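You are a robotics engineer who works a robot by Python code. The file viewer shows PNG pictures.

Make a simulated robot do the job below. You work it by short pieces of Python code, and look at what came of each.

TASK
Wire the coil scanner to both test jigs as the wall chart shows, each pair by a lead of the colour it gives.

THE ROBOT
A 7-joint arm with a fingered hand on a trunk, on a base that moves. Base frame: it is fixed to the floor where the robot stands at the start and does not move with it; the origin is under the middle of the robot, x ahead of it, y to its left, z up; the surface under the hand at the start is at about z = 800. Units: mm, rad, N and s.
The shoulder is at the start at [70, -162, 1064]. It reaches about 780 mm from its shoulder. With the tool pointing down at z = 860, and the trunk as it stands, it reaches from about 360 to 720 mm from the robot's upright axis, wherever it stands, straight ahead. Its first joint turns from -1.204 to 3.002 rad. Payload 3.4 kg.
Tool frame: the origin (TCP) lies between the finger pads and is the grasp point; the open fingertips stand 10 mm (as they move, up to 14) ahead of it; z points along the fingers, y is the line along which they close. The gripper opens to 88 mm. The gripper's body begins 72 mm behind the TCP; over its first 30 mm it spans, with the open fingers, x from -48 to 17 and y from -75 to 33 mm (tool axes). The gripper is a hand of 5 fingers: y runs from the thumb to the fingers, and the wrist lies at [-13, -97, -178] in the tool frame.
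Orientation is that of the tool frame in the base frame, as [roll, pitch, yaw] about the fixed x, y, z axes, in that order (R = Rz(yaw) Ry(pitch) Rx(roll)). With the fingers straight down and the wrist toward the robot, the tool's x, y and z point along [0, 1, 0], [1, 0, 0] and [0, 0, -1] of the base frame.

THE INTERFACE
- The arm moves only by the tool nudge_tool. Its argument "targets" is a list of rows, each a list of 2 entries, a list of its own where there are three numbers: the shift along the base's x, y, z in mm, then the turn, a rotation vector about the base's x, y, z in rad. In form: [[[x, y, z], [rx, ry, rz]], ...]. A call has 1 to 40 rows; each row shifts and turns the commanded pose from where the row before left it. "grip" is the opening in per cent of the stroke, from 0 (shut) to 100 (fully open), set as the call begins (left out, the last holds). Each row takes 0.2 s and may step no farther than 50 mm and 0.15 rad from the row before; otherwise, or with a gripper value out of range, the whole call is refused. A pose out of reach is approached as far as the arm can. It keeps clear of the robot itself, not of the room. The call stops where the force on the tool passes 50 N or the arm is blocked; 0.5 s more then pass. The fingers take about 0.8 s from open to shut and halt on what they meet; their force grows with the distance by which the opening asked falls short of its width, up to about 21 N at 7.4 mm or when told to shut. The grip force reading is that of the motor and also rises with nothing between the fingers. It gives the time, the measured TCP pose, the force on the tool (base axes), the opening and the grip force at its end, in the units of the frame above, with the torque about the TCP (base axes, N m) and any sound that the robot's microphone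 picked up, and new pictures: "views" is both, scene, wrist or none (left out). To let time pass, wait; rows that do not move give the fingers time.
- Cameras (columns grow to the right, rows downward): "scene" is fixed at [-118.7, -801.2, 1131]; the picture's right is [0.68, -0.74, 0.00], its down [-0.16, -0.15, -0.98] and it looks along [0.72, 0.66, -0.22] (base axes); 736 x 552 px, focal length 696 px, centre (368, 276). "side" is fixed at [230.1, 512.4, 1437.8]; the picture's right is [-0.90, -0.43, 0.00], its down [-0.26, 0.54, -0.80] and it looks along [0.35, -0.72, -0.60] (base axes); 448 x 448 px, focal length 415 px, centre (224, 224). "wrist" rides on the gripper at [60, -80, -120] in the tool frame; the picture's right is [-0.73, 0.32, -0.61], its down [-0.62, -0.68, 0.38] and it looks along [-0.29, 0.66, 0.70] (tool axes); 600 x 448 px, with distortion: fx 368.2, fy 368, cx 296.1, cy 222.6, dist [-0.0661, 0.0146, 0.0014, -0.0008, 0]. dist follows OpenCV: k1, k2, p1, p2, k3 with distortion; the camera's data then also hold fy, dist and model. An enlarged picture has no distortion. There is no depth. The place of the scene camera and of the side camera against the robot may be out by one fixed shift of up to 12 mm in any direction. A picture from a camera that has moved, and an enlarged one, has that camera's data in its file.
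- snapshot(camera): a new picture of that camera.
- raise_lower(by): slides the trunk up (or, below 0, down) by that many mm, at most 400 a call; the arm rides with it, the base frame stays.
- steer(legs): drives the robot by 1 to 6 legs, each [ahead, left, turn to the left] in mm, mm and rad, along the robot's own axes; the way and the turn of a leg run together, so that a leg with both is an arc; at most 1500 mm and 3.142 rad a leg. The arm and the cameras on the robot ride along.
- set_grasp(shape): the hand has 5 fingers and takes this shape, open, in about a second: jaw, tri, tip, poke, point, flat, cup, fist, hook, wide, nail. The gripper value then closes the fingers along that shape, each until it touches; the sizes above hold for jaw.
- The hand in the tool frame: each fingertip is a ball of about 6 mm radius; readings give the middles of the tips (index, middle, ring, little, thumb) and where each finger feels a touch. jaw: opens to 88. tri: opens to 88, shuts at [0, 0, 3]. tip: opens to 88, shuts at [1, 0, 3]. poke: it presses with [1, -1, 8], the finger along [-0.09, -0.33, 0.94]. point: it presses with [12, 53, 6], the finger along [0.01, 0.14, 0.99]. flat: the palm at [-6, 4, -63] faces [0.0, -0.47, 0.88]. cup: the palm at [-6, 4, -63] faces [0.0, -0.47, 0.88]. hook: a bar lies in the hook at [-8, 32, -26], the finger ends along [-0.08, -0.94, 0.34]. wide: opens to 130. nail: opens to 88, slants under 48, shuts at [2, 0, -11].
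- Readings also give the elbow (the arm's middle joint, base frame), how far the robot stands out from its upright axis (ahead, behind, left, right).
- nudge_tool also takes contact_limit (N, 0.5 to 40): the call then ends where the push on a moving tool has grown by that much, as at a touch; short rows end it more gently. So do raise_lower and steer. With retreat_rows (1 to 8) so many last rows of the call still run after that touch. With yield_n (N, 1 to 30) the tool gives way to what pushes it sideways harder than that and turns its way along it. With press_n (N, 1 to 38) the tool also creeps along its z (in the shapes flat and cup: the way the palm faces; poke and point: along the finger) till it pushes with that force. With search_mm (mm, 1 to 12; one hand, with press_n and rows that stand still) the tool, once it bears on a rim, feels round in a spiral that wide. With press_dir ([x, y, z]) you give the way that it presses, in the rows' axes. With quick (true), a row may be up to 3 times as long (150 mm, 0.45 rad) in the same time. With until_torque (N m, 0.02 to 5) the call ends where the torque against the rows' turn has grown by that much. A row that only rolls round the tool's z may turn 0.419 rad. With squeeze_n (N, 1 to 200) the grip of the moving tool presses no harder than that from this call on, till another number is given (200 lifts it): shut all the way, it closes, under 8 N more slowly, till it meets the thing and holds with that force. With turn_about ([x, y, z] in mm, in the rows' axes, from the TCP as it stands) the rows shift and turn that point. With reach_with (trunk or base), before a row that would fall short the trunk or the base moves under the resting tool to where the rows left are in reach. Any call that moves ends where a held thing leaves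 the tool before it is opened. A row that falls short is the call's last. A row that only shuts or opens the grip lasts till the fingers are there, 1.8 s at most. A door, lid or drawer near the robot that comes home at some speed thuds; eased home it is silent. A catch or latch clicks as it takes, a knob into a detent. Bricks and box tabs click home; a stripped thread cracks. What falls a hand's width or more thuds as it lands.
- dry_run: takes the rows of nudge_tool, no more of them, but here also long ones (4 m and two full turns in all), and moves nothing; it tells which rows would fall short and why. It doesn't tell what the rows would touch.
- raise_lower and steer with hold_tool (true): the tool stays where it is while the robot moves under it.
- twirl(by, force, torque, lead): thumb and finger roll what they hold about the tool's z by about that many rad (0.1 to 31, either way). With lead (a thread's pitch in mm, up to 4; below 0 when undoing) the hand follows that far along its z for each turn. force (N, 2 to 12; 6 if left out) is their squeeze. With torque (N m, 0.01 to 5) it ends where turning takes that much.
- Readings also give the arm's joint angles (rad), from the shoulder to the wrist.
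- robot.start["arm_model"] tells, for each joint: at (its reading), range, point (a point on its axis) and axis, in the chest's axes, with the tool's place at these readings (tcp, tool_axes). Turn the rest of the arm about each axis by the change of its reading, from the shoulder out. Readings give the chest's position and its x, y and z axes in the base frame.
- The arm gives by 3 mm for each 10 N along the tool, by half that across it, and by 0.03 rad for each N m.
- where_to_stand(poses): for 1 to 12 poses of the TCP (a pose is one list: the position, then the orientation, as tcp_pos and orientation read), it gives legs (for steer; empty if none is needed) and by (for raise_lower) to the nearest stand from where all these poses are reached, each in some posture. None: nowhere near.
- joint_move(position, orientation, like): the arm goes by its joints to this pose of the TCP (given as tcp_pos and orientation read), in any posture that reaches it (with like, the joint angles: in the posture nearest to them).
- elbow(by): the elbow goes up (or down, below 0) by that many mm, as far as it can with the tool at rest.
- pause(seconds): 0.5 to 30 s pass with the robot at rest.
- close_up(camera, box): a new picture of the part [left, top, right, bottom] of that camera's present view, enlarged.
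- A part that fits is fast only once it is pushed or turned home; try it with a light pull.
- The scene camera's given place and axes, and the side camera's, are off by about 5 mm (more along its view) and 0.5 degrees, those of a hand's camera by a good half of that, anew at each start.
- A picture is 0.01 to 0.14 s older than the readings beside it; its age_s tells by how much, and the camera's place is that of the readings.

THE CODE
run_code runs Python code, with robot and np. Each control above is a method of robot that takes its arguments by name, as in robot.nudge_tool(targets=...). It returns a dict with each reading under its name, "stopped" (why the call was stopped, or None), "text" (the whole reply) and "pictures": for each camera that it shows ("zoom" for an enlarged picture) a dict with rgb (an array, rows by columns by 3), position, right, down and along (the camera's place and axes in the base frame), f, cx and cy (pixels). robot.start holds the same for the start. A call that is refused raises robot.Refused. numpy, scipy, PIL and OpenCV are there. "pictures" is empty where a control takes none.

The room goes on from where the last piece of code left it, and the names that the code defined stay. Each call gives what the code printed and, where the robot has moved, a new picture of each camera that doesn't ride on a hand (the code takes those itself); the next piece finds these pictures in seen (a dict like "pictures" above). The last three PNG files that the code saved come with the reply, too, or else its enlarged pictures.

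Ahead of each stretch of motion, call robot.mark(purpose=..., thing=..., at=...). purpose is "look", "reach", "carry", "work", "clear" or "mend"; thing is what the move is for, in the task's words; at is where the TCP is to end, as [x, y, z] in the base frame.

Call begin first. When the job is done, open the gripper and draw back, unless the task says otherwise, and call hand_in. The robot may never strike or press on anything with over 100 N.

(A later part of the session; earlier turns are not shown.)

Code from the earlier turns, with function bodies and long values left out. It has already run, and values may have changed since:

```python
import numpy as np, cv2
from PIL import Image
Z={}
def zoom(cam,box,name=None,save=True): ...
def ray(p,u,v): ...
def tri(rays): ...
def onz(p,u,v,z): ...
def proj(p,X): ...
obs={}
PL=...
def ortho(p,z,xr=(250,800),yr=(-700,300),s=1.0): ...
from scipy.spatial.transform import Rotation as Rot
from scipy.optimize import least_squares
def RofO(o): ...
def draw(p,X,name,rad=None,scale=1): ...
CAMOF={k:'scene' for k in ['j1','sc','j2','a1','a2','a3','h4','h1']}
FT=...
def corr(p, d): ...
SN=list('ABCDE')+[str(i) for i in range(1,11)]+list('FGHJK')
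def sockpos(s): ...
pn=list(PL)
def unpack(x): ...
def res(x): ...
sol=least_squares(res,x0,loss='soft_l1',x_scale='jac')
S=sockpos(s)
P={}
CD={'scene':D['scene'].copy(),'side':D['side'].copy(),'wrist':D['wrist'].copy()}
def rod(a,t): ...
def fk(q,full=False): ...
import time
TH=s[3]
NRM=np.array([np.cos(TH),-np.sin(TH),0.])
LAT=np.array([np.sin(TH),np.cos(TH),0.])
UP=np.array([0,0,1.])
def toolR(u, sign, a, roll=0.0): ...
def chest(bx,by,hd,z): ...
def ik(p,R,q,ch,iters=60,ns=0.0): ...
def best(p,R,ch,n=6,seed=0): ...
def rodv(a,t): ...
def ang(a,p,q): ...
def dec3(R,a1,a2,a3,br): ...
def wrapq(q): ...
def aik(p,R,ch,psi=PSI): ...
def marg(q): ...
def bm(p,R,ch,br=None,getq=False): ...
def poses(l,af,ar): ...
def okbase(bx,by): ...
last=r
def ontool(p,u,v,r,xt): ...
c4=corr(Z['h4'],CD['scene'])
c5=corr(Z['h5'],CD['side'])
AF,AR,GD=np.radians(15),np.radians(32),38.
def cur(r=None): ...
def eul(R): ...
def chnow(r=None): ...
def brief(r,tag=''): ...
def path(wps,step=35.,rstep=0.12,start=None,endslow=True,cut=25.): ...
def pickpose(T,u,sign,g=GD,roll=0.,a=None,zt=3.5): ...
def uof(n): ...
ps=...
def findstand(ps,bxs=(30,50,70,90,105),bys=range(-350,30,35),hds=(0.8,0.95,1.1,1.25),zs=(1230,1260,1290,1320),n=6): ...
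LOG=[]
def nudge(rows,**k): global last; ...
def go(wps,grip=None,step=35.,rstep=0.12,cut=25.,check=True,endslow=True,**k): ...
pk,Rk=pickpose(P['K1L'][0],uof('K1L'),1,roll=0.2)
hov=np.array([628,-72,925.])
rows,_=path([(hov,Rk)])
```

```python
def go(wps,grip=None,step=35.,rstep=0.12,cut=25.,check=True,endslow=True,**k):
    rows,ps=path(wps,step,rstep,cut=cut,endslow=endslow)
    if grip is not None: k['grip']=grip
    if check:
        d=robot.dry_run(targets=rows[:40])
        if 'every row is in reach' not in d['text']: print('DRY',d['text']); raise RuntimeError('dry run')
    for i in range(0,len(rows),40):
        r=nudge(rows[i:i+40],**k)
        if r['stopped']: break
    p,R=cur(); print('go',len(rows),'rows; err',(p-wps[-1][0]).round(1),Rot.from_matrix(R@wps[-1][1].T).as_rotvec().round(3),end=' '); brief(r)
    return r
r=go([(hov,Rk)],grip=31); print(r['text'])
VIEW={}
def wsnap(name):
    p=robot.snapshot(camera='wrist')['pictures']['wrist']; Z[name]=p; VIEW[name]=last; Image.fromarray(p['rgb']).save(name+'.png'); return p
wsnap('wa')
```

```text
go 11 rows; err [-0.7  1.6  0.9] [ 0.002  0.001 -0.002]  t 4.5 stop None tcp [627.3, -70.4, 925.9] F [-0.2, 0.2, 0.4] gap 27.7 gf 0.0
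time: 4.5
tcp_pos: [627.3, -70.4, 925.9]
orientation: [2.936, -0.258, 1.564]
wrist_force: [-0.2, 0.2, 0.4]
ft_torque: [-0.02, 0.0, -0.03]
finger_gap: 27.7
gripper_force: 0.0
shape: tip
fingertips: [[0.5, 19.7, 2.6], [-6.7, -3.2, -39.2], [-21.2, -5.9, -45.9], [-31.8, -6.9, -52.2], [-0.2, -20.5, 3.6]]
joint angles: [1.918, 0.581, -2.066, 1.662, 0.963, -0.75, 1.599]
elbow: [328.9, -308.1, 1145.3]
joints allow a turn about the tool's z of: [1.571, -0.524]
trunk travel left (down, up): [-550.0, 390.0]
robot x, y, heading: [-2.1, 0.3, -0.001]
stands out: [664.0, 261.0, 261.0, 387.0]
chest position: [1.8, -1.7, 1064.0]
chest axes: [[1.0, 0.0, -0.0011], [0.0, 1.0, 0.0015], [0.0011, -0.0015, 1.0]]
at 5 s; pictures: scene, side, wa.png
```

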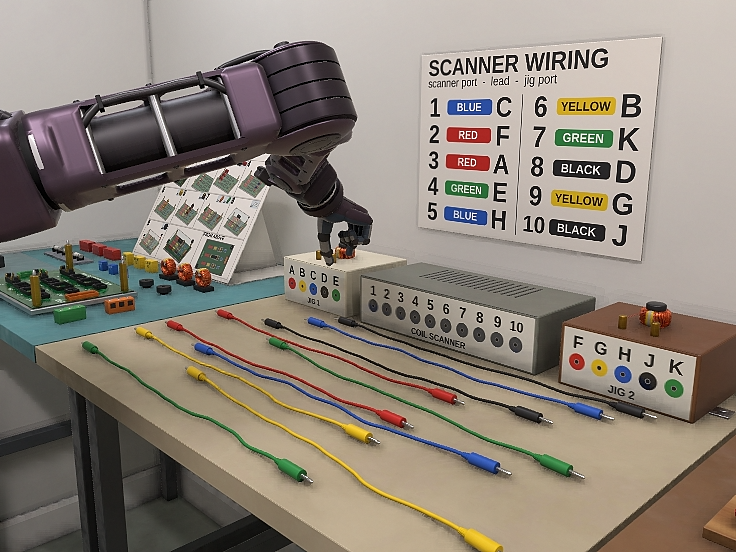

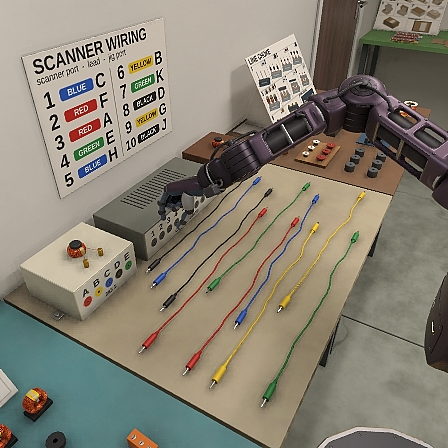

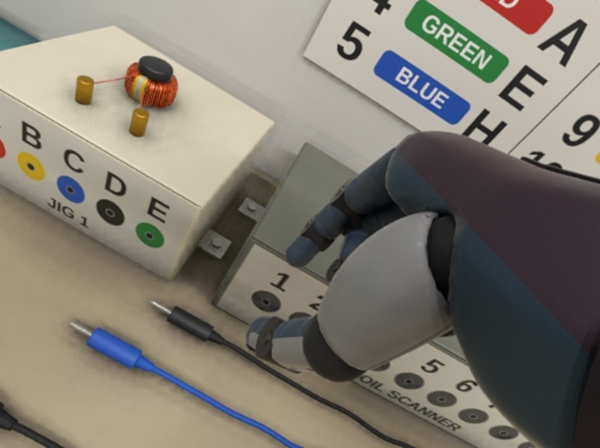

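```python
def cz(cam,box,name,save=False):
    p=zoom(cam,box,name,save); CAMOF[name]=cam; VIEW[name]=last; return p
def C(name): return corr(Z[name],CD[CAMOF[name]])
def rect(c,X,e1,e2,half=17,s=8):
    g=np.arange(-half*s,half*s+1)/s; A,B=np.meshgrid(g,g)
    uv=proj(c,X+A.ravel()[:,None]*e1+B.ravel()[:,None]*e2).astype(np.float32).reshape(A.shape+(2,))-0.5
    return cv2.remap(c['rgb'],uv[...,0],uv[...,1],cv2.INTER_CUBIC)
from scipy.ndimage import map_coordinates, gaussian_filter
from scipy.optimize import minimize
def findsock(c,X,Rd=11.):
    im=rect(c,X,-LAT,-UP).astype(float); g=gaussian_filter(im.min(2),2.0); n=im.shape[0]//2
    a=np.linspace(0,2*np.pi,72,endpoint=False)
    def f(v):
        def sm(r): return map_coordinates(g,[n+8*(v[1]+r*np.sin(a)),n+8*(v[0]+r*np.cos(a))],order=1)
        return -np.mean(np.sqrt(np.clip(sm(v[2]+0.5)-sm(v[2]-0.5),0,None)+1))
    b=min(([x,y,Rd] for x in np.arange(-5,5.1,.7) for y in np.arange(-5,5.1,.7)),key=f)
    o=minimize(f,b,method='Nelder-Mead',options=dict(xatol=.01,fatol=1e-4,initial_simplex=np.array(b)+np.r_[np.zeros((1,3)),np.eye(3)*.3]))
    return proj(c,X-o.x[0]*LAT-o.x[1]*UP)[0],o.x,-o.fun
for n in SN:
    o2=[]
    for k,uv in obs[n]:
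        uv2,v,q=findsock(C(k),S[n]); print(n,k,(uv2-uv).round(1),v.round(2),round(q,1),end=' | '); o2.append((k,uv2))
    print(); obs[n]=o2
cz('wrist',[0,130,190,272],'wa1',True);cz('wrist',[210,220,400,362],'wa2',True);cz('wrist',[380,340,525,448],'wa3')
cz('scene',[280,200,402,292],'ha',True)
```

```text
A j1 [1.  0.8] [ 0.53 -0.02 10.56] 10.5 | A sj1 [-0.4  0.1] [-0.1  -0.24 10.57] 10.5 | A w1 [0.6 0.2] [ 0.18 -0.22 10.47] 9.8 | 
B j1 [0.9 0.5] [ 0.52 -0.01 10.55] 9.3 | B sj1 [-0.3  0.1] [-0.11 -0.23 10.56] 8.9 | B w1 [0.3 0.2] [ 0.17 -0.21 10.45] 8.8 | 
C j1 [ 1.4 -0.3] [ 0.51 -0.03 10.52] 10.4 | C sj1 [-0.3 -0.3] [-0.13 -0.21 10.53] 10.2 | C w1 [ 0.6 -0.1] [ 0.18 -0.19 10.41] 9.6 | 
D j1 [1.1 0.1] [ 0.49 -0.01 10.56] 10.6 | D sj1 [-0. -0.] [-0.15 -0.18 10.57] 10.9 | D w1 [0.8 0.3] [ 0.18 -0.17 10.46] 9.9 | 
E j1 [1.3 0.2] [ 0.49 -0.02 10.56] 9.4 | E sj1 [-0.4 -0.5] [-0.15 -0.17 10.58] 9.6 | E w1 [ 0.7 -0.6] [ 0.19 -0.15 10.48] 8.8 | 
1 sc [0.4 0.3] [ 0.33 -0.04 10.56] 9.4 | 1 ssc [-0.5 -0. ] [-0.33 -0.16 10.58] 9.4 | 1 w2 [ 0.2 -0.3] [-0.   -0.22 10.47] 7.5 | 
2 sc [0.8 0.1] [ 0.33 -0.03 10.64] 9.3 | 2 ssc [-0.5  0.2] [-0.33 -0.13 10.65] 9.5 | 2 w2 [0.6 0. ] [ 0.02 -0.23 10.51] 7.5 | 
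3 sc [ 0.6 -0.1] [ 0.32 -0.02 10.58] 9.3 | 3 ssc [-0.6  0.3] [-0.32 -0.12 10.59] 9.7 | 3 w2 [ 0.2 -0.3] [ 0.02 -0.21 10.45] 7.6 | 
4 sc [0.7 0.4] [ 0.33 -0.02 10.62] 9.3 | 4 ssc [-0.3 -0.2] [-0.32 -0.1  10.65] 9.5 | 4 w2 [ 0.  -0.1] [ 0.03 -0.17 10.51] 7.6 | 
5 sc [ 1. -0.] [ 0.34 -0.01 10.58] 9.9 | 5 ssc [-0.4  0.2] [-0.32 -0.07 10.6 ] 9.6 | 5 w2 [0.3 0.5] [ 0.04 -0.15 10.45] 7.6 | 
6 sc [0.5 0.1] [ 0.25 -0.02 10.58] 10.0 | 6 ssc [-0.5  0.3] [-0.41 -0.08 10.58] 9.7 | 6 w2 [-0.2  0. ] [-0.02 -0.13 10.45] 7.7 | 
7 sc [0.8 0.1] [ 0.25 -0.01 10.62] 10.1 | 7 ssc [-0.3  0.5] [-0.35 -0.04 10.63] 9.7 | 
8 sc [ 0.4 -0.2] [ 0.25 -0.02 10.57] 10.1 | 8 ssc [-0.3  0.3] [-0.37 -0.02 10.57] 9.8 | 
9 sc [ 0.4 -0.2] [ 0.26 -0.02 10.62] 10.1 | 9 ssc [-0.5  0.1] [-0.39 -0.01 10.66] 9.9 | 
10 sc [0.5 0.2] [ 0.26 -0.02 10.56] 10.3 | 10 ssc [-0.2  0.9] [-0.39  0.04 10.58] 9.9 | 
F j2 [1.  0.1] [ 0.25  0.   10.54] 11.4 | F sj2 [-0.1 -0.2] [-0.44  0.05 10.56] 10.4 | F w3 [-0.  -0.4] [-0.18 -0.21 10.38] 9.0 | 
G j2 [0.7 0.5] [ 0.25  0.   10.54] 11.2 | G sj2 [-0.7  0.6] [-0.45  0.06 10.53] 8.4 | G w3 [-0.3 -0.4] [-0.2  -0.15 10.32] 7.9 | 
H j2 [1.  0.4] [ 0.23  0.   10.5 ] 11.2 | H sj2 [-0.3  0.2] [-0.43  0.09 10.52] 10.3 | H w3 [ 0.2 -0.2] [-0.19 -0.13 10.39] 8.8 | 
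J j2 [ 1. -0.] [ 0.24 -0.01 10.54] 11.6 | J sj2 [-0.8  0.7] [-0.43  0.12 10.6 ] 10.8 | J w3 [-0.2 -0.3] [-0.23 -0.12 10.45] 8.8 | 
K j2 [0.9 0.4] [ 0.21 -0.   10.54] 10.5 | K sj2 [-0.2  1. ] [-0.43  0.14 10.56] 9.7 | K w3 [-0.  -0.2] [-0.25 -0.1  10.43] 7.9 |
at 5 s; pictures: wa1.png, wa2.png, ha.png
```

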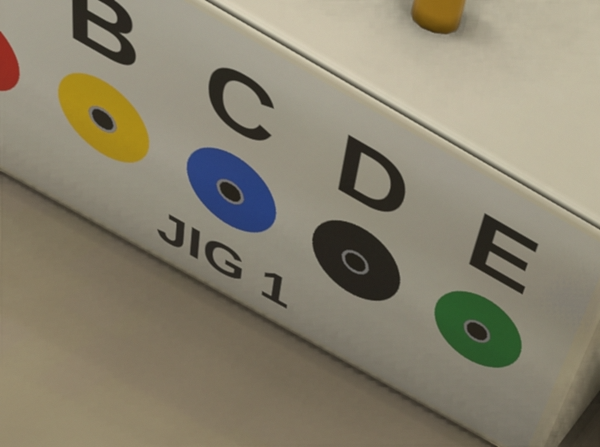

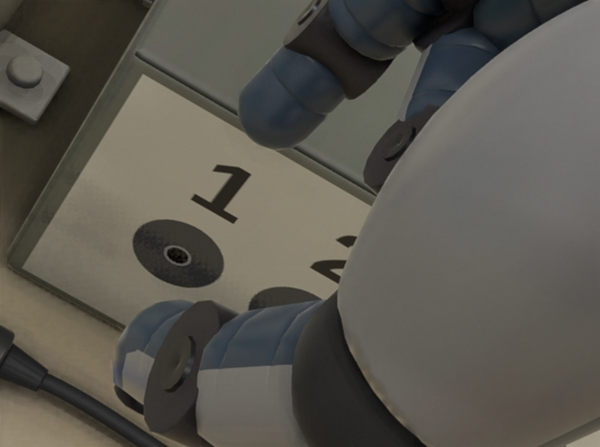

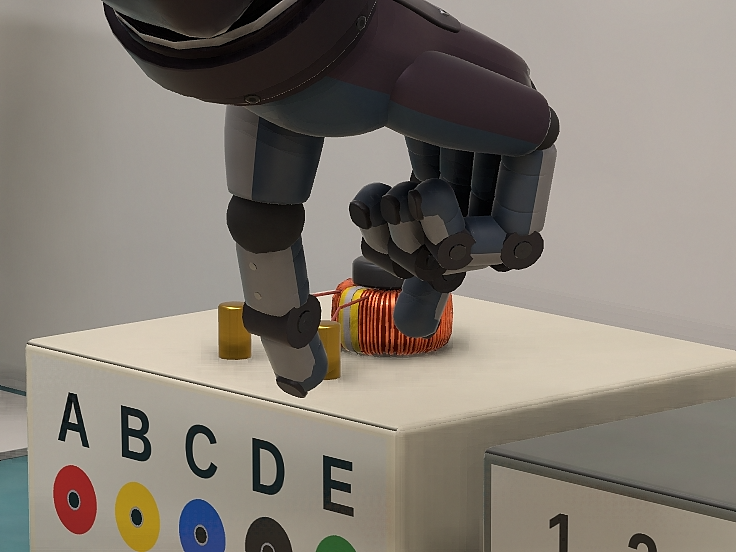

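```python
def tipsw(r): p,R=cur(r); return p+np.array(r['fingertips'])@R.T
WV={'w1':0,'w2':0,'w3':0}
def addsock(k,names,vid=None):
    if vid is not None: WV[k]=vid
    for n in names:
        uv,v,q=findsock(C(k),S[n]); print(n,k,v.round(2),round(q,1),end=' | ')
        obs[n]=[o for o in obs[n] if o[0]!=k]+[(k,uv)]
    print()
addsock('wa1','BCDE',1);addsock('wa2','1',1);addsock('wa3',['5','6','7'],1)
tw=tipsw(last)
FT+= [('ha',(304,366),tw[4]),('ha',(418,314),tw[0]),('wa2',(281,109),tw[0])]; 
Z['h4o']=dict(Z['h4']);Z['h5o']=dict(Z['h5'])
# the first close-ups of the open hand were overwritten: restore their intrinsics
def reint(cam,box):
    p=zoom(cam,box); return p
Z['h4']=reint('scene',[180,45,302,137]);Z['h5']=reint('side',[205,100,295,190])
def BA():
    global CD,S,TH,NRM,LAT,P,XB,ZP
    nv=max(WV.values())+1; npp=len(pn)*4
    def res(x):
        D={'scene':x[0:6],'side':x[6:12],'wrist':x[12:18]};sh=x[18:21];s=x[21:29];zp=x[29];pp=x[30:30+npp].reshape(-1,2,2);dv=x[30+npp:].reshape(-1,6); r=[]
        used={k for o in obs.values() for k,_ in o}|{k for n in pn for j in (0,1) for k,_ in PL[n][j]}|{f[0] for f in FT}
        Cc={k:corr(Z[k],D[CAMOF[k]]+(dv[WV[k]] if k in WV else 0)) for k in used}
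        S_=sockpos(s)
        for n,o in obs.items():
            for k,uv in o: r+=list((proj(Cc[k],S_[n])[0]-uv)/(0.35 if k not in WV else 0.5))
        for i,n in enumerate(pn):
            for j in (0,1):
                for k,uv in PL[n][j]: r+=list((proj(Cc[k],[*pp[i,j],zp])[0]-uv)/2.5)
        for k,uv,X in FT: r+=list((proj(Cc[k],X)[0]-uv)/4)
        for c,k in (('scene','j1'),('side','sj1')):
            A=np.stack([Z[k]['right'],Z[k]['down'],Z[k]['along']],1)
            r+=list((D[c][:3]-A.T@sh)/np.array([3,3,6])); r+=list(D[c][3:]/0.006)
        r+=list(sh/6); r+=list(D['wrist'][:3]/2.5); r+=list(D['wrist'][3:]/0.004)
        r+=[s[6]/1,s[7]/1]; r+=list((dv/np.array([.5,.5,.5,.0012,.0012,.0012])).ravel())
        return np.array(r)
    x0=np.zeros(30+npp+6*nv); m=min(len(XB),len(x0)); x0[:m]=XB[:m]
    so=least_squares(res,x0,loss='soft_l1',x_scale='jac',max_nfev=12); x=XB=so.x
    CD={'scene':x[0:6],'side':x[6:12],'wrist':x[12:18]}; S=sockpos(x[21:29]); TH=x[24]; ZP=x[29]
    NRM=np.array([np.cos(TH),-np.sin(TH),0.]); LAT=np.array([np.sin(TH),np.cos(TH),0.])
    sd=np.sqrt(np.diag(np.linalg.inv(so.jac.T@so.jac)))
    print(CD,'\n',x[21:30],'sd',sd[21:25],'rms',np.sqrt(np.mean(so.fun**2)).round(2),'\n',x[30+npp:].reshape(-1,6).round(4))
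    return x[30:30+npp].reshape(-1,2,2)
XB=sol.x
t=time.time();pp=BA();print(time.time()-t)
for i,n in enumerate(pn): P[n]=(np.r_[pp[i,0],ZP],np.r_[pp[i,1],ZP])
print(P['K1L'],S['D'],S['1'],S['8'])
print([ (k,(proj(C(k),X)[0]-uv).round(1)) for k,uv,X in FT])
```

```text
B wa1 [-1.37  1.04 10.54] 9.3 | C wa1 [-1.25  1.13 10.49] 9.3 | D wa1 [-1.12  1.21 10.54] 9.6 | E wa1 [-1.01  1.28 10.56] 8.5 | 
1 wa2 [-0.73  1.45 10.59] 7.7 | 
5 wa3 [-0.13  1.73 10.6 ] 8.4 | 6 wa3 [-0.04  1.81 10.61] 8.5 | 7 wa3 [ 0.14  1.89 10.65] 8.7 | 
{'scene': array([-0.881,  1.85 ,  2.224, -0.005,  0.01 , -0.004]), 'side': array([ 3.753,  0.484, -0.851,  0.002,  0.003, -0.004]), 'wrist': array([-0.044,  4.001,  4.781, -0.005, -0.001, -0.001])} 
 [ 688.932  -86.119  836.206    0.069 -209.983  359.957    0.025   -0.019  806.316] sd [0.822 1.006 0.488 0.003] rms 0.45 
 [[-0.082  0.013 -0.089 -0.    -0.     0.   ]
 [ 0.721 -0.186  0.253  0.001  0.001 -0.001]]
5.8967506885528564
(array([669.295, -17.541, 806.316]), array([666.113, -72.885, 806.316])) [697.212  33.578 836.206] [688.932 -86.119 836.206] [ 674.483 -295.621  836.206]
[('h4', array([-4.4, -8.5])), ('h4', array([2.8, 2.4])), ('h4', array([ 1.3, -1.2])), ('h4', array([0.7, 1.9])), ('h4', array([2.3, 4.1])), ('h5', array([-0.5, -0.9])), ('h5', array([0.3, 1.1])), ('ha', array([-6. ,  0.7])), ('ha', array([-6.9, -2.7])), ('wa2', array([ -7.2, -16.8]))]
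at 5 s; pictures: 046_zoom.png, 047_zoom.png
```

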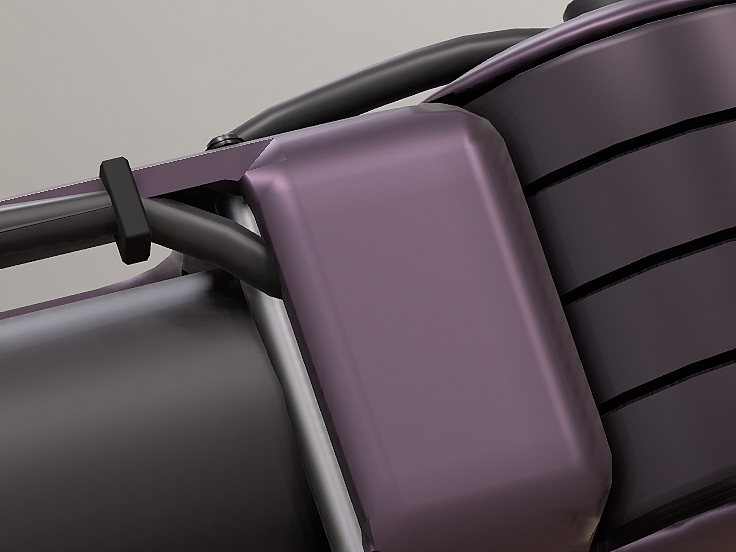

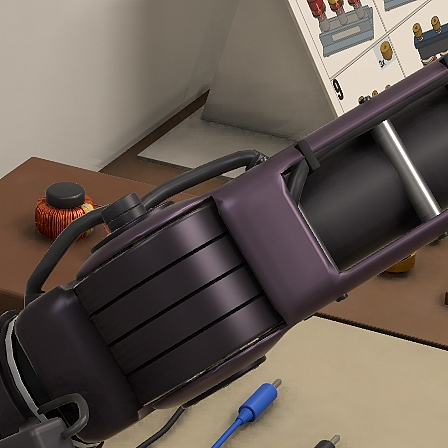

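```python
import inspect
def gn(res,x0,iters=5,eps=1e-5,c=3.):
    x=x0.copy()
    for it in range(iters):
        r=res(x);J=np.stack([(res(x+eps*e)-r)/eps for e in np.eye(len(x))],1)
        w=1/np.sqrt(1+(r/c)**2) if it>1 else np.ones(len(r))
        dx=-np.linalg.lstsq(J*w[:,None],r*w,rcond=None)[0]; x+=dx
    class O: pass
    o=O();o.x=x;o.jac=J*w[:,None];o.fun=res(x);return o
_ls=least_squares
def least_squares(res,x0,**k): return gn(res,x0)
t=time.time();pp=BA();print(time.time()-t)
for i,n in enumerate(pn): P[n]=(np.r_[pp[i,0],ZP],np.r_[pp[i,1],ZP])
print(P['K1L'],S['D'],S['1'],S['8'])
print([ (k,(proj(C(k),X)[0]-uv).round(1)) for k,uv,X in FT])
```

```text
{'scene': array([ 1.844,  0.825,  4.45 , -0.006,  0.007, -0.004]), 'side': array([ 4.586,  1.557, -1.756,  0.002, -0.   , -0.005]), 'wrist': array([-0.694,  2.209,  4.962, -0.004, -0.002, -0.003])} 
 [ 689.771  -83.775  836.302    0.066 -209.97   359.956   -0.012   -0.014  806.479] sd [0.526 0.489 0.379 0.002] rms 0.34 
 [[-0.067  0.035 -0.203 -0.    -0.     0.   ]
 [ 0.04   0.046  0.356 -0.     0.    -0.001]]
4.256855726242065
(array([669.854, -15.251, 806.479]), array([666.832, -70.605, 806.479])) [697.634  35.937 836.302] [689.771 -83.775 836.302] [ 675.986 -293.322  836.302]
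[('h4', array([-4.5, -7.3])), ('h4', array([4.3, 3.2])), ('h4', array([ 2.8, -0.4])), ('h4', array([2.1, 2.7])), ('h4', array([3.6, 4.8])), ('h5', array([ 2.9, -2.8])), ('h5', array([ 4.2, -0.9])), ('ha', array([-2.6,  2.9])), ('ha', array([-3. , -0.7])), ('wa2', array([-1.4, -2.7]))]
at 5 s; pictures: none, as the robot has not moved
```

```python
def leg(bx,by,hd):
    x,y,h=last['robot x, y, heading']; w=hd-h; a=-(h+w/2); k=1 if abs(w)<1e-4 else (w/2)/np.sin(w/2)
    dx,dy=bx-x,by-y
    return [round(k*(dx*np.cos(a)-dy*np.sin(a)),1),round(k*(dx*np.sin(a)+dy*np.cos(a)),1),round(w,4)]
last=robot.raise_lower(by=236,hold_tool=True); brief(last); print(last['joint angles'],last['chest position'])
if not last['stopped']:
    L=leg(60,-70,1.1); print(L)
    last=robot.steer(legs=[L],hold_tool=True); print(last['text'])
```

```text
t 8.7 stop None tcp [627.4, -70.7, 924.3] F [-0.2, 1.7, -0.1] gap 27.7 gf 0.1
[1.325, 0.469, -2.011, 1.332, 0.29, -0.592, 1.957] [0.9, -2.0, 1299.0]
[np.float64(17.1), np.float64(-97.2), 1.101]
time: 17.9
tcp_pos: [627.7, -70.0, 926.0]
orientation: [2.937, -0.253, 1.567]
wrist_force: [0.3, 1.0, -0.1]
ft_torque: [-0.01, -0.02, -0.01]
finger_gap: 27.7
gripper_force: 0.0
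shape: tip
fingertips: [[0.5, 19.7, 2.6], [-6.7, -3.2, -39.2], [-21.2, -5.9, -45.9], [-31.8, -6.9, -52.2], [-0.2, -20.5, 3.6]]
joint angles: [0.939, 1.74, -2.082, 2.068, -0.267, -1.007, 2.777]
elbow: [498.7, -248.8, 1304.2]
trunk travel left (down, up): [-784.0, 156.0]
robot x, y, heading: [60.2, -73.0, 1.098]
stands out: [273.0, 261.0, 261.0, 542.0]
chest position: [63.7, -72.2, 1298.1]
chest axes: [[0.4524, 0.8918, 0.0005], [-0.8918, 0.4524, 0.0023], [0.0018, -0.0014, 1.0]]
at 18 s; pictures: scene, side
```

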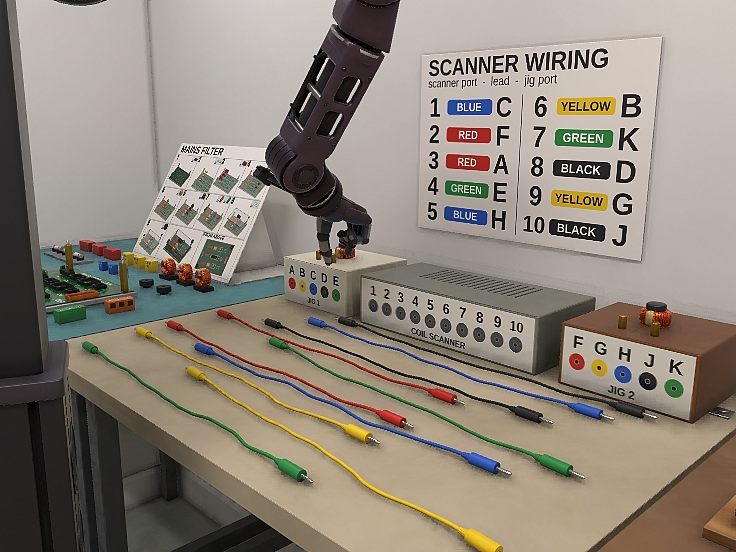

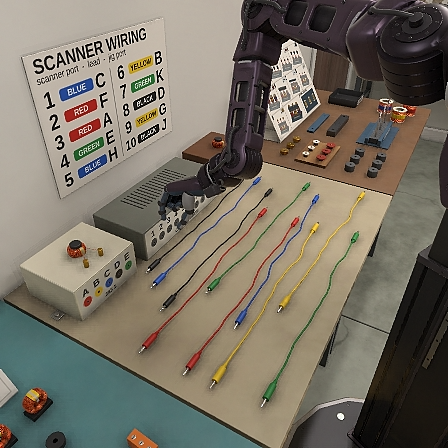

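```python
cz('wrist',[0,130,190,272],'wb1');cz('wrist',[130,240,320,382],'wb2',True);cz('wrist',[380,340,525,448],'wb3')
addsock('wb1','BCDE',2);addsock('wb2','1',2);addsock('wb3',['5','6','7'],2)
def dry(wps):
    p,R=cur();rows=[]
    for p2,R2 in wps:
        rows.append([(p2-p).tolist(),Rot.from_matrix(R2@R.T).as_rotvec().tolist()]);p,R=p2,R2
    return robot.dry_run(targets=rows)['text']
pk,Rk=pickpose(P['K1L'][0],uof('K1L'),1,roll=0.2)
w=[(pk,Rk),(pk+[-30,10,45],Rk),pickpose(S['D']-8*NRM,NRM,1),pickpose(S['D']+16*NRM,NRM,1)]
print(dry(w))
for p,R in w: print(bm(p,R,chnow(),br=0,getq=True))
cc=C('wb2'); T,B=P['K1L']; draw(cc,[T,B,T-16*uof('K1L'),T-46*uof('K1L')],'wb2')
```

```text
B wb1 [ 1.1   1.18 10.52] 8.4 | C wb1 [ 1.12  1.21 10.45] 8.4 | D wb1 [ 1.15  1.23 10.52] 8.8 | E wb1 [ 1.18  1.25 10.54] 7.7 | 
1 wb2 [ 1.35  1.29 10.57] 8.6 | 
5 wb3 [ 1.76  1.35 10.59] 9.0 | 6 wb3 [ 1.82  1.38 10.59] 8.9 | 7 wb3 [ 1.97  1.4  10.64] 9.0 | 
would fall short: row 3, 4 (row 3: joint 6, 7 at its end (1 is at the shoulder); short by 39.0 mm and 0.716 rad; another posture of the arm reaches the last pose; with reach_with the robot looks for a place from which the rows are in reach)
fingertips at the last pose, as now bent (base frame): [[673.0, 19.0, 836.0], [657.0, 42.0, 875.0], [642.0, 46.0, 878.0], [631.0, 48.0, 881.0], [676.0, 58.0, 836.0]]
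(np.float64(0.6395076747929878), array([-0.512,  0.554,  0.382,  1.516, -0.079, -0.569,  1.369]))
(np.float64(0.5912895361566813), array([-0.552,  0.406,  0.535,  1.802,  0.011, -0.753,  1.123]))
(np.float64(0.42086883610852827), array([ 1.191,  0.019,  2.139,  1.125, -2.331, -0.799,  2.139]))
(np.float64(0.4830553727171037), array([ 1.133,  0.082,  2.048,  0.986, -2.262, -0.891,  2.131]))
at 18 s; pictures: scene, side, wb2.png
```

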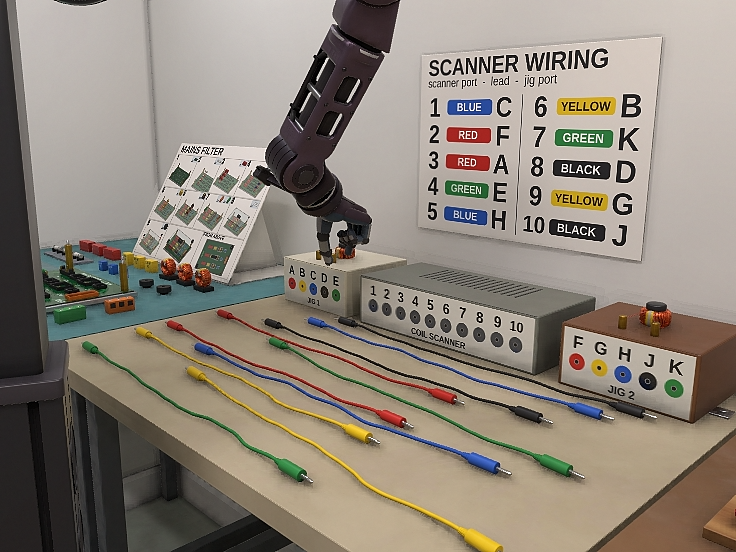

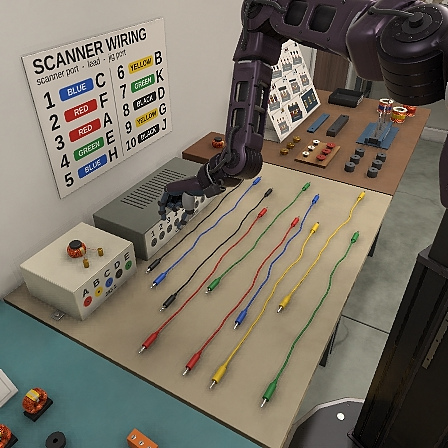

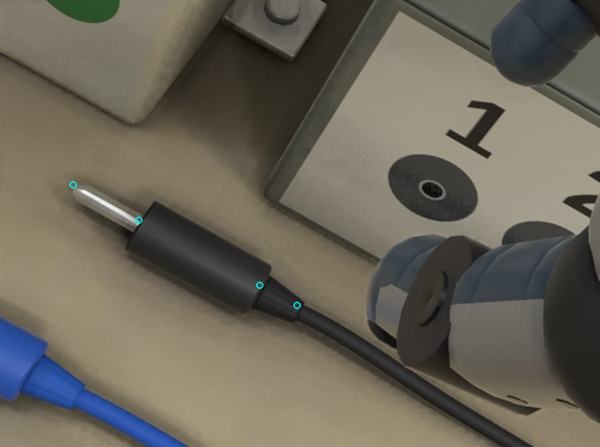

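```python
def show(p,R,ch):
    Q,el=aik(p,R,ch)
    for b in (0,1):
        m=marg(Q[b])
        for i in range(0,72,3):
            if m[i]>-0.15: print(b,i,Q[b,i].round(2),round(m[i],2),el[i].round(0))
print('pick');show(*w[0],chnow());print('ins');show(*w[2],chnow())
```

```text
pick
0 0 [ 0.68  0.05  2.03  1.52  0.28 -0.99 -1.13] 0.43 [ 358.   62. 1051.]
0 3 [ 0.82  0.14  2.22  1.52  0.22 -1.03 -1.35] 0.35 [ 391.   75. 1079.]
0 6 [ 0.95  0.25  2.4   1.52  0.15 -1.07 -1.57] 0.17 [ 425.   76. 1109.]
0 9 [ 1.05  0.38  2.57  1.52  0.07 -1.09 -1.79] -0.0 [ 458.   66. 1138.]
0 24 [ 1.13  1.17 -2.7   1.52 -0.28 -0.98 -2.88] -0.13 [ 536. -113. 1218.]
0 27 [ 0.8   1.3  -2.19  1.52 -0.33 -0.92 -3.11] -0.11 [ 527. -157. 1213.]
0 30 [ 0.15  1.33 -1.35  1.52 -0.36 -0.86  2.94] 0.06 [ 509. -197. 1200.]
0 33 [-0.36  1.24 -0.66  1.52 -0.36 -0.79  2.7 ] 0.31 [ 485. -230. 1181.]
0 36 [-0.55  1.09 -0.28  1.52 -0.35 -0.72  2.43] 0.57 [ 455. -254. 1157.]
0 39 [-0.6   0.93 -0.04  1.52 -0.3  -0.66  2.14] 0.55 [ 422. -267. 1129.]
0 42 [-0.59  0.77  0.16  1.52 -0.23 -0.61  1.83] 0.57 [ 388. -268. 1099.]
0 45 [-0.54  0.61  0.33  1.52 -0.12 -0.57  1.49] 0.62 [ 355. -258. 1070.]
0 48 [-0.46  0.45  0.49  1.52  0.01 -0.56  1.13] 0.69 [ 325. -237. 1043.]
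0 51 [-0.36  0.31  0.66  1.52  0.13 -0.58  0.77] 0.72 [ 301. -206. 1020.]
0 54 [-0.25  0.19  0.83  1.52  0.24 -0.61  0.43] 0.59 [ 285. -167. 1003.]
0 57 [-0.11  0.09  1.02  1.52  0.31 -0.67  0.12] 0.49 [ 276. -124.  993.]
0 60 [ 0.04  0.02  1.21  1.52  0.35 -0.73 -0.17] 0.42 [277. -79. 990.]
0 63 [ 0.2  -0.02  1.41  1.52  0.37 -0.8  -0.43] 0.38 [286. -35. 995.]
0 66 [ 0.36 -0.03  1.62  1.52  0.35 -0.87 -0.67] 0.37 [ 304.    5. 1008.]
0 69 [ 0.52 -0.01  1.83  1.52  0.32 -0.93 -0.91] 0.4 [ 328.   38. 1027.]
1 0 [ 0.68  0.05  2.03  1.52 -2.87  0.99  2.01] -0.0 [ 358.   62. 1051.]
1 3 [ 0.82  0.14  2.22  1.52 -2.93  1.03  1.79] -0.06 [ 391.   75. 1079.]
1 6 [ 0.95  0.25  2.4   1.52 -2.99  1.07  1.57] -0.13 [ 425.   76. 1109.]
1 24 [ 1.13  1.17 -2.7   1.52  2.86  0.98  0.26] -0.13 [ 536. -113. 1218.]
1 27 [ 0.8   1.3  -2.19  1.52  2.82  0.92  0.03] 0.05 [ 527. -157. 1213.]
1 30 [ 0.15  1.33 -1.35  1.52  2.79  0.86 -0.2 ] 0.08 [ 509. -197. 1200.]
1 33 [-0.36  1.24 -0.66  1.52  2.78  0.79 -0.45] 0.09 [ 485. -230. 1181.]
1 36 [-0.55  1.09 -0.28  1.52  2.79  0.72 -0.71] 0.07 [ 455. -254. 1157.]
1 39 [-0.6   0.93 -0.04  1.52  2.84  0.66 -1.  ] 0.03 [ 422. -267. 1129.]
1 42 [-0.59  0.77  0.16  1.52  2.91  0.61 -1.31] -0.05 [ 388. -268. 1099.]
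1 51 [-0.36  0.31  0.66  1.52 -3.01  0.58 -2.37] -0.15 [ 301. -206. 1020.]
1 54 [-0.25  0.19  0.83  1.52 -2.91  0.61 -2.71] -0.04 [ 285. -167. 1003.]
1 57 [-0.11  0.09  1.02  1.52 -2.83  0.67 -3.02] -0.02 [ 276. -124.  993.]
1 60 [ 0.04  0.02  1.21  1.52 -2.79  0.73  2.98] 0.03 [277. -79. 990.]
1 63 [ 0.2  -0.02  1.41  1.52 -2.78  0.8   2.71] 0.09 [286. -35. 995.]
1 66 [ 0.36 -0.03  1.62  1.52 -2.79  0.87  2.47] 0.07 [ 304.    5. 1008.]
1 69 [ 0.52 -0.01  1.83  1.52 -2.82  0.93  2.24] 0.04 [ 328.   38. 1027.]
ins
0 0 [ 0.99 -0.06  1.75  1.13 -1.87 -1.01  1.98] 0.34 [ 363.  142. 1125.]
0 3 [ 1.12 -0.02  1.99  1.13 -2.13 -0.88  2.06] 0.38 [ 379.  152. 1152.]
0 6 [ 1.23  0.04  2.21  1.13 -2.44 -0.76  2.19] 0.35 [ 399.  154. 1178.]
0 9 [ 1.32  0.13  2.43  1.13 -2.8  -0.69  2.39] 0.06 [ 421.  148. 1202.]
0 24 [ 1.41  0.73 -2.71  1.13  1.8  -1.06 -3.07] -0.14 [ 519.   33. 1234.]
0 27 [ 1.31  0.84 -2.41  1.13  1.58 -1.21 -3.05] -0.05 [ 526.    4. 1221.]
0 30 [ 1.15  0.92 -2.06  1.13  1.37 -1.36 -3.07] -0.06 [ 527.  -23. 1201.]
0 33 [ 0.94  0.96 -1.66  1.13  1.16 -1.5  -3.11] -0.11 [ 522.  -46. 1178.]
0 63 [ 0.62  0.01  1.05  1.13 -1.22 -1.46  1.99] -0.04 [ 348.   76. 1055.]
0 66 [ 0.74 -0.05  1.28  1.13 -1.43 -1.31  1.95] 0.1 [ 347.  103. 1075.]
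0 69 [ 0.86 -0.07  1.52  1.13 -1.64 -1.16  1.95] 0.25 [ 352.  125. 1098.]
1 0 [ 0.99 -0.06  1.75  1.13  1.27  1.01 -1.16] 0.34 [ 363.  142. 1125.]
1 3 [ 1.12 -0.02  1.99  1.13  1.01  0.88 -1.09] 0.38 [ 379.  152. 1152.]
1 6 [ 1.23  0.04  2.21  1.13  0.7   0.76 -0.95] 0.35 [ 399.  154. 1178.]
1 9 [ 1.32  0.13  2.43  1.13  0.34  0.69 -0.75] 0.13 [ 421.  148. 1202.]
1 12 [ 1.39  0.24  2.65  1.13 -0.06  0.67 -0.52] -0.08 [ 445.  135. 1221.]
1 24 [ 1.41  0.73 -2.71  1.13 -1.34  1.06  0.07] -0.14 [ 519.   33. 1234.]
1 27 [ 1.31  0.84 -2.41  1.13 -1.56  1.21  0.09] 0.16 [ 526.    4. 1221.]
1 30 [ 1.15  0.92 -2.06  1.13 -1.77  1.36  0.08] 0.06 [ 527.  -23. 1201.]
1 33 [ 0.94  0.96 -1.66  1.13 -1.98  1.5   0.03] -0.08 [ 522.  -46. 1178.]
1 63 [ 0.62  0.01  1.05  1.13  1.92  1.46 -1.15] -0.04 [ 348.   76. 1055.]
1 66 [ 0.74 -0.05  1.28  1.13  1.71  1.31 -1.19] 0.1 [ 347.  103. 1075.]
1 69 [ 0.86 -0.07  1.52  1.13  1.5   1.16 -1.19] 0.25 [ 352.  125. 1098.]
at 18 s; pictures: none, as the robot has not moved
```

```python
def bm2(p,R,ch,getq=False,q3max=0.9):
    Q,el=aik(p,R,ch)
    if Q is None: return (-0.2+el/100,None) if getq else -0.2+el/100
    Q=Q[0];m=np.minimum(marg(Q),(el[:,2]-930)/200); m=np.minimum(m,q3max+0.3-Q[:,2])
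    i=m.argmax(); return (m[i],Q[i]) if getq else m[i]
t=time.time()
for a,roll in ((15,0),(0,0),(15,-15),(30,0)):
    p,R=pickpose(S['D']+4*NRM,NRM,1,a=np.radians(a),roll=np.radians(roll))
    res_=[]
    for bx in (0,50,100):
      for by in range(-100,601,100):
        for hd in (-0.3,0,0.3,0.6,0.9,1.2,1.5):
          for zc in (1000,1100,1200,1300,1380):
            m,q=bm2(p,R,chest(bx,by,hd,zc),True); res_.append((m,(bx,by,hd,zc),q))
    res_.sort(key=lambda t:-t[0]); print('a',a,'roll',roll)
    for lim in (0,100,200,300,400):
        o=[r_ for r_ in res_ if r_[1][1]<=lim][0]; print('  ',round(o[0],2),o[1],o[2].round(2))
        o=[r_ for r_ in res_ if r_[1][1]<=lim and r_[1][0]<=50][0]; print('      ',round(o[0],2),o[1],o[2].round(2))
print(time.time()-t)
```

```text
a 15 roll 0
   0.2 (0, 0, 0.9, 1300) [ 1.16  0.65 -2.29  0.62  1.61 -1.2   2.8 ]
       0.2 (0, 0, 0.9, 1300) [ 1.16  0.65 -2.29  0.62  1.61 -1.2   2.8 ]
   0.26 (0, 100, 1.5, 1300) [-0.82  1.11  0.13  0.95  1.03 -1.16  2.73]
       0.26 (0, 100, 1.5, 1300) [-0.82  1.11  0.13  0.95  1.03 -1.16  2.73]
   0.42 (0, 200, 1.5, 1300) [-0.1   1.34 -1.86  0.82  2.42 -0.44  2.41]
       0.42 (0, 200, 1.5, 1300) [-0.1   1.34 -1.86  0.82  2.42 -0.44  2.41]
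   0.7 (100, 300, 1.5, 1300) [-0.37  1.34 -1.86  1.2   0.32 -0.07 -1.67]
       0.42 (0, 200, 1.5, 1300) [-0.1   1.34 -1.86  0.82  2.42 -0.44  2.41]
   0.7 (100, 300, 1.5, 1300) [-0.37  1.34 -1.86  1.2   0.32 -0.07 -1.67]
       0.51 (50, 400, 0.9, 1300) [-0.57  1.21 -0.17  0.94  0.85 -0.9   2.47]
a 0 roll 0
   0.38 (50, 0, 1.5, 1300) [ 0.82  1.38 -2.19  0.98  2.01 -0.98  2.61]
       0.38 (50, 0, 1.5, 1300) [ 0.82  1.38 -2.19  0.98  2.01 -0.98  2.61]
   0.52 (50, 100, 1.5, 1300) [ 0.13  1.47 -1.69  1.03  2.08 -0.78  2.48]
       0.52 (50, 100, 1.5, 1300) [ 0.13  1.47 -1.69  1.03  2.08 -0.78  2.48]
   0.54 (100, 200, 1.5, 1300) [-0.34  1.49 -1.55  1.24  2.2  -0.41  2.46]
       0.52 (50, 100, 1.5, 1300) [ 0.13  1.47 -1.69  1.03  2.08 -0.78  2.48]
   0.54 (100, 200, 1.5, 1300) [-0.34  1.49 -1.55  1.24  2.2  -0.41  2.46]
       0.52 (50, 100, 1.5, 1300) [ 0.13  1.47 -1.69  1.03  2.08 -0.78  2.48]
   0.6 (100, 400, 0.9, 1300) [ 0.34  1.44 -1.7   1.    1.55 -0.72  2.36]
       0.52 (50, 100, 1.5, 1300) [ 0.13  1.47 -1.69  1.03  2.08 -0.78  2.48]
a 15 roll -15
   0.28 (100, 0, 1.5, 1380) [ 0.54  1.31 -2.09  1.27  1.37 -0.47 -2.72]
       0.25 (50, 0, 1.5, 1380) [-0.5   0.81  0.29  0.99  0.66 -1.17  2.74]
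   0.51 (100, 100, 1.5, 1380) [ 0.12  1.33 -1.9   1.25  1.12 -0.24 -2.5 ]
       0.49 (0, 100, 1.5, 1300) [ 0.13  1.49 -1.87  1.04  2.37 -0.33  2.44]
   0.68 (100, 200, 1.5, 1380) [-0.27  1.23 -1.75  1.08 -0.46 -0.05 -0.89]
       0.66 (50, 200, 1.5, 1300) [-0.19  1.45 -1.9   1.18 -2.1  -0.13  0.75]
   0.68 (100, 200, 1.5, 1380) [-0.27  1.23 -1.75  1.08 -0.46 -0.05 -0.89]
       0.66 (50, 200, 1.5, 1300) [-0.19  1.45 -1.9   1.18 -2.1  -0.13  0.75]
   0.68 (100, 200, 1.5, 1380) [-0.27  1.23 -1.75  1.08 -0.46 -0.05 -0.89]
       0.66 (50, 200, 1.5, 1300) [-0.19  1.45 -1.9   1.18 -2.1  -0.13  0.75]
a 30 roll 0
   0.5 (100, 0, 1.5, 1380) [ 0.57  1.14 -2.07  1.2   1.23 -0.9  -2.45]
       0.38 (50, 0, 1.5, 1300) [ 0.62  1.42 -1.92  1.36  1.18 -1.02 -2.62]
   0.65 (100, 100, 1.5, 1380) [ 0.21  1.21 -1.86  1.24  1.03 -0.76 -2.3 ]
       0.54 (50, 100, 1.5, 1300) [ 0.3   1.48 -1.88  1.41  1.07 -0.77 -2.47]
   0.78 (50, 200, 1.5, 1300) [-0.11  1.43 -1.77  1.32  0.9  -0.49 -2.22]
       0.78 (50, 200, 1.5, 1300) [-0.11  1.43 -1.77  1.32  0.9  -0.49 -2.22]
   0.78 (50, 200, 1.5, 1300) [-0.11  1.43 -1.77  1.32  0.9  -0.49 -2.22]
       0.78 (50, 200, 1.5, 1300) [-0.11  1.43 -1.77  1.32  0.9  -0.49 -2.22]
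   0.78 (50, 200, 1.5, 1300) [-0.11  1.43 -1.77  1.32  0.9  -0.49 -2.22]
       0.78 (50, 200, 1.5, 1300) [-0.11  1.43 -1.77  1.32  0.9  -0.49 -2.22]
11.54445505142212
at 18 s; pictures: none, as the robot has not moved
```

```python
np.set_printoptions(linewidth=200)
def table(stand):
    ch=chest(*stand); print('STAND',stand)
    print('  Lpick rev ',{n:round(float(bm2(*pickpose(P[n+'L'][0],uof(n+'L'),-1,roll=-0.1),ch)),2) for n in ['B1','K2','R1','G1','R2','B2','Y1','Y2','G2']})
    print('  Rpick rev ',{n:round(float(bm2(*pickpose(P[n+'R'][0],uof(n+'R'),-1),ch)),2) for n in ['K1','B1','K2','R1','G1','R2','B2','Y1','Y2','G2']})
    print('  ins rev   ',{n:round(float(min(bm2(*pickpose(S[n]+d*NRM,NRM,-1),ch) for d in (-8,16))),2) for n in ['A','C','E','1','3','5','7','10','F','H','K']})
    print('  ins fwd   ',{n:round(float(min(bm2(*pickpose(S[n]+d*NRM,NRM,1,a=0.1),ch) for d in (-8,16))),2) for n in ['A','C','E','1','3','5','7','10']})
for st_ in [(60,-72,1.1,1298),(100,-72,1.1,1298),(100,-100,1.3,1270),(80,0,1.1,1298),(100,-200,1.1,1298),(100,-200,1.3,1270),(100,-300,1.1,1298),(100,-200,0.8,1298),(100,-100,0.8,1298)]: table(st_)
```

```text
STAND (60, -72, 1.1, 1298)
  Lpick rev  {'B1': -0.13, 'K2': 0.08, 'R1': 0.24, 'G1': 0.11, 'R2': 0.52, 'B2': 0.34, 'Y1': 0.69, 'Y2': 0.48, 'G2': 0.61}
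  Rpick rev  {'K1': 0.0, 'B1': 0.3, 'K2': 0.28, 'R1': 0.35, 'G1': 0.17, 'R2': 0.26, 'B2': 0.16, 'Y1': 0.13, 'Y2': 0.1, 'G2': -0.04}
  ins rev    {'A': 0.95, 'C': 0.97, 'E': 0.93, '1': 0.7, '3': 0.49, '5': 0.38, '7': 0.31, '10': -0.03, 'F': -0.76, 'H': -1.18, 'K': -1.63}
  ins fwd    {'A': -0.42, 'C': 0.13, 'E': 0.02, '1': 0.02, '3': 0.06, '5': 0.11, '7': 0.2, '10': 0.16}
STAND (100, -72, 1.1, 1298)
  Lpick rev  {'B1': 0.07, 'K2': 0.19, 'R1': 0.37, 'G1': 0.17, 'R2': 0.65, 'B2': 0.43, 'Y1': 0.75, 'Y2': 0.56, 'G2': 0.54}
  Rpick rev  {'K1': 0.3, 'B1': 0.26, 'K2': 0.24, 'R1': 0.32, 'G1': 0.19, 'R2': 0.18, 'B2': 0.15, 'Y1': 0.06, 'Y2': 0.07, 'G2': -0.09}
  ins rev    {'A': 0.89, 'C': 0.82, 'E': 0.78, '1': 0.68, '3': 0.54, '5': 0.42, '7': 0.27, '10': 0.2, 'F': -0.56, 'H': -1.0, 'K': -1.46}
  ins fwd    {'A': 0.06, 'C': -0.05, 'E': -0.06, '1': -0.05, '3': -0.05, '5': 0.02, '7': 0.11, '10': 0.08}
STAND (100, -100, 1.3, 1270)
  Lpick rev  {'B1': 0.08, 'K2': 0.22, 'R1': 0.42, 'G1': 0.2, 'R2': 0.69, 'B2': 0.27, 'Y1': 0.63, 'Y2': 0.47, 'G2': 0.42}
  Rpick rev  {'K1': 0.44, 'B1': 0.27, 'K2': 0.13, 'R1': 0.24, 'G1': 0.24, 'R2': 0.06, 'B2': 0.04, 'Y1': -0.04, 'Y2': -0.01, 'G2': -0.16}
  ins rev    {'A': 0.79, 'C': 0.72, 'E': 0.49, '1': 0.32, '3': 0.23, '5': 0.16, '7': 0.11, '10': 0.08, 'F': -0.49, 'H': -0.94, 'K': -1.41}
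  ins fwd    {'A': 0.02, 'C': -0.1, 'E': -0.09, '1': -0.06, '3': -0.06, '5': -0.04, '7': -0.05, '10': -0.0}
STAND (80, 0, 1.1, 1298)
  Lpick rev  {'B1': 0.06, 'K2': 0.09, 'R1': 0.23, 'G1': 0.14, 'R2': 0.46, 'B2': 0.19, 'Y1': 0.61, 'Y2': 0.61, 'G2': 0.5}
  Rpick rev  {'K1': -0.54, 'B1': 0.1, 'K2': 0.22, 'R1': 0.33, 'G1': 0.35, 'R2': 0.2, 'B2': 0.2, 'Y1': 0.1, 'Y2': 0.28, 'G2': -0.04}
  ins rev    {'A': 0.9, 'C': 0.87, 'E': 0.77, '1': 0.46, '3': 0.39, '5': 0.3, '7': 0.25, '10': -0.56, 'F': -1.2, 'H': -1.66, 'K': -2.13}
  ins fwd    {'A': 0.03, 'C': -0.05, 'E': -0.04, '1': 0.02, '3': 0.09, '5': 0.16, '7': 0.13, '10': 0.25}
STAND (100, -200, 1.1, 1298)
  Lpick rev  {'B1': 0.1, 'K2': 0.31, 'R1': 0.37, 'G1': 0.44, 'R2': 0.7, 'B2': 0.73, 'Y1': 0.91, 'Y2': 0.53, 'G2': 0.83}
  Rpick rev  {'K1': 0.46, 'B1': 0.46, 'K2': 0.38, 'R1': 0.27, 'G1': 0.24, 'R2': 0.23, 'B2': 0.13, 'Y1': 0.19, 'Y2': -0.02, 'G2': 0.02}
  ins rev    {'A': 0.81, 'C': 0.83, 'E': 0.86, '1': 0.77, '3': 0.75, '5': 0.68, '7': 0.55, '10': 0.32, 'F': 0.21, 'H': 0.2, 'K': -0.47}
  ins fwd    {'A': -0.93, 'C': -0.52, 'E': 0.06, '1': -0.08, '3': -0.05, '5': -0.06, '7': -0.03, '10': 0.04}
STAND (100, -200, 1.3, 1270)
  Lpick rev  {'B1': 0.15, 'K2': 0.35, 'R1': 0.46, 'G1': 0.41, 'R2': 0.75, 'B2': 0.65, 'Y1': 0.84, 'Y2': 0.41, 'G2': 0.63}
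  Rpick rev  {'K1': 0.18, 'B1': 0.2, 'K2': 0.23, 'R1': 0.24, 'G1': 0.12, 'R2': 0.15, 'B2': 0.01, 'Y1': 0.06, 'Y2': -0.08, 'G2': -0.1}
  ins rev    {'A': 0.81, 'C': 0.8, 'E': 0.74, '1': 0.51, '3': 0.4, '5': 0.3, '7': 0.2, '10': 0.11, 'F': 0.06, 'H': 0.01, 'K': -0.6}
  ins fwd    {'A': -0.59, 'C': -0.04, 'E': -0.05, '1': -0.09, '3': -0.08, '5': -0.05, '7': -0.06, '10': -0.06}
STAND (100, -300, 1.1, 1298)
  Lpick rev  {'B1': -0.23, 'K2': 0.29, 'R1': -0.42, 'G1': 0.55, 'R2': 0.41, 'B2': 0.78, 'Y1': 0.62, 'Y2': 0.65, 'G2': 0.9}
  Rpick rev  {'K1': 0.45, 'B1': 0.36, 'K2': 0.3, 'R1': 0.17, 'G1': 0.26, 'R2': 0.09, 'B2': 0.2, 'Y1': 0.06, 'Y2': -0.04, 'G2': -0.0}
  ins rev    {'A': 0.26, 'C': 0.67, 'E': 0.82, '1': 0.83, '3': 0.79, '5': 0.74, '7': 0.73, '10': 0.56, 'F': 0.34, 'H': 0.25, 'K': 0.19}
  ins fwd    {'A': -1.64, 'C': -1.19, 'E': -0.75, '1': 0.04, '3': -0.07, '5': -0.08, '7': -0.06, '10': -0.05}
STAND (100, -200, 0.8, 1298)
  Lpick rev  {'B1': 0.02, 'K2': 0.28, 'R1': -0.22, 'G1': 0.49, 'R2': 0.62, 'B2': 0.74, 'Y1': 0.8, 'Y2': 0.6, 'G2': 0.82}
  Rpick rev  {'K1': 0.54, 'B1': 0.47, 'K2': 0.43, 'R1': 0.28, 'G1': 0.36, 'R2': 0.24, 'B2': 0.26, 'Y1': 0.23, 'Y2': 0.07, 'G2': 0.11}
  ins rev    {'A': 0.53, 'C': 0.81, 'E': 0.86, '1': 0.85, '3': 0.79, '5': 0.78, '7': 0.81, '10': 0.6, 'F': 0.45, 'H': 0.38, 'K': 0.06}
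  ins fwd    {'A': -1.35, 'C': -0.91, 'E': -0.51, '1': -0.01, '3': 0.02, '5': 0.02, '7': 0.02, '10': 0.01}
STAND (100, -100, 0.8, 1298)
  Lpick rev  {'B1': 0.02, 'K2': 0.25, 'R1': 0.36, 'G1': 0.33, 'R2': 0.66, 'B2': 0.6, 'Y1': 0.86, 'Y2': 0.54, 'G2': 0.71}
  Rpick rev  {'K1': 0.75, 'B1': 0.62, 'K2': 0.44, 'R1': 0.42, 'G1': 0.33, 'R2': 0.3, 'B2': 0.27, 'Y1': 0.2, 'Y2': 0.16, 'G2': 0.0}
  ins rev    {'A': 0.88, 'C': 0.89, 'E': 0.86, '1': 0.8, '3': 0.82, '5': 0.78, '7': 0.55, '10': 0.42, 'F': 0.25, 'H': -0.46, 'K': -0.88}
  ins fwd    {'A': -0.68, 'C': -0.3, 'E': 0.0, '1': 0.01, '3': 0.03, '5': 0.02, '7': 0.01, '10': 0.13}
at 18 s; pictures: none, as the robot has not moved
```

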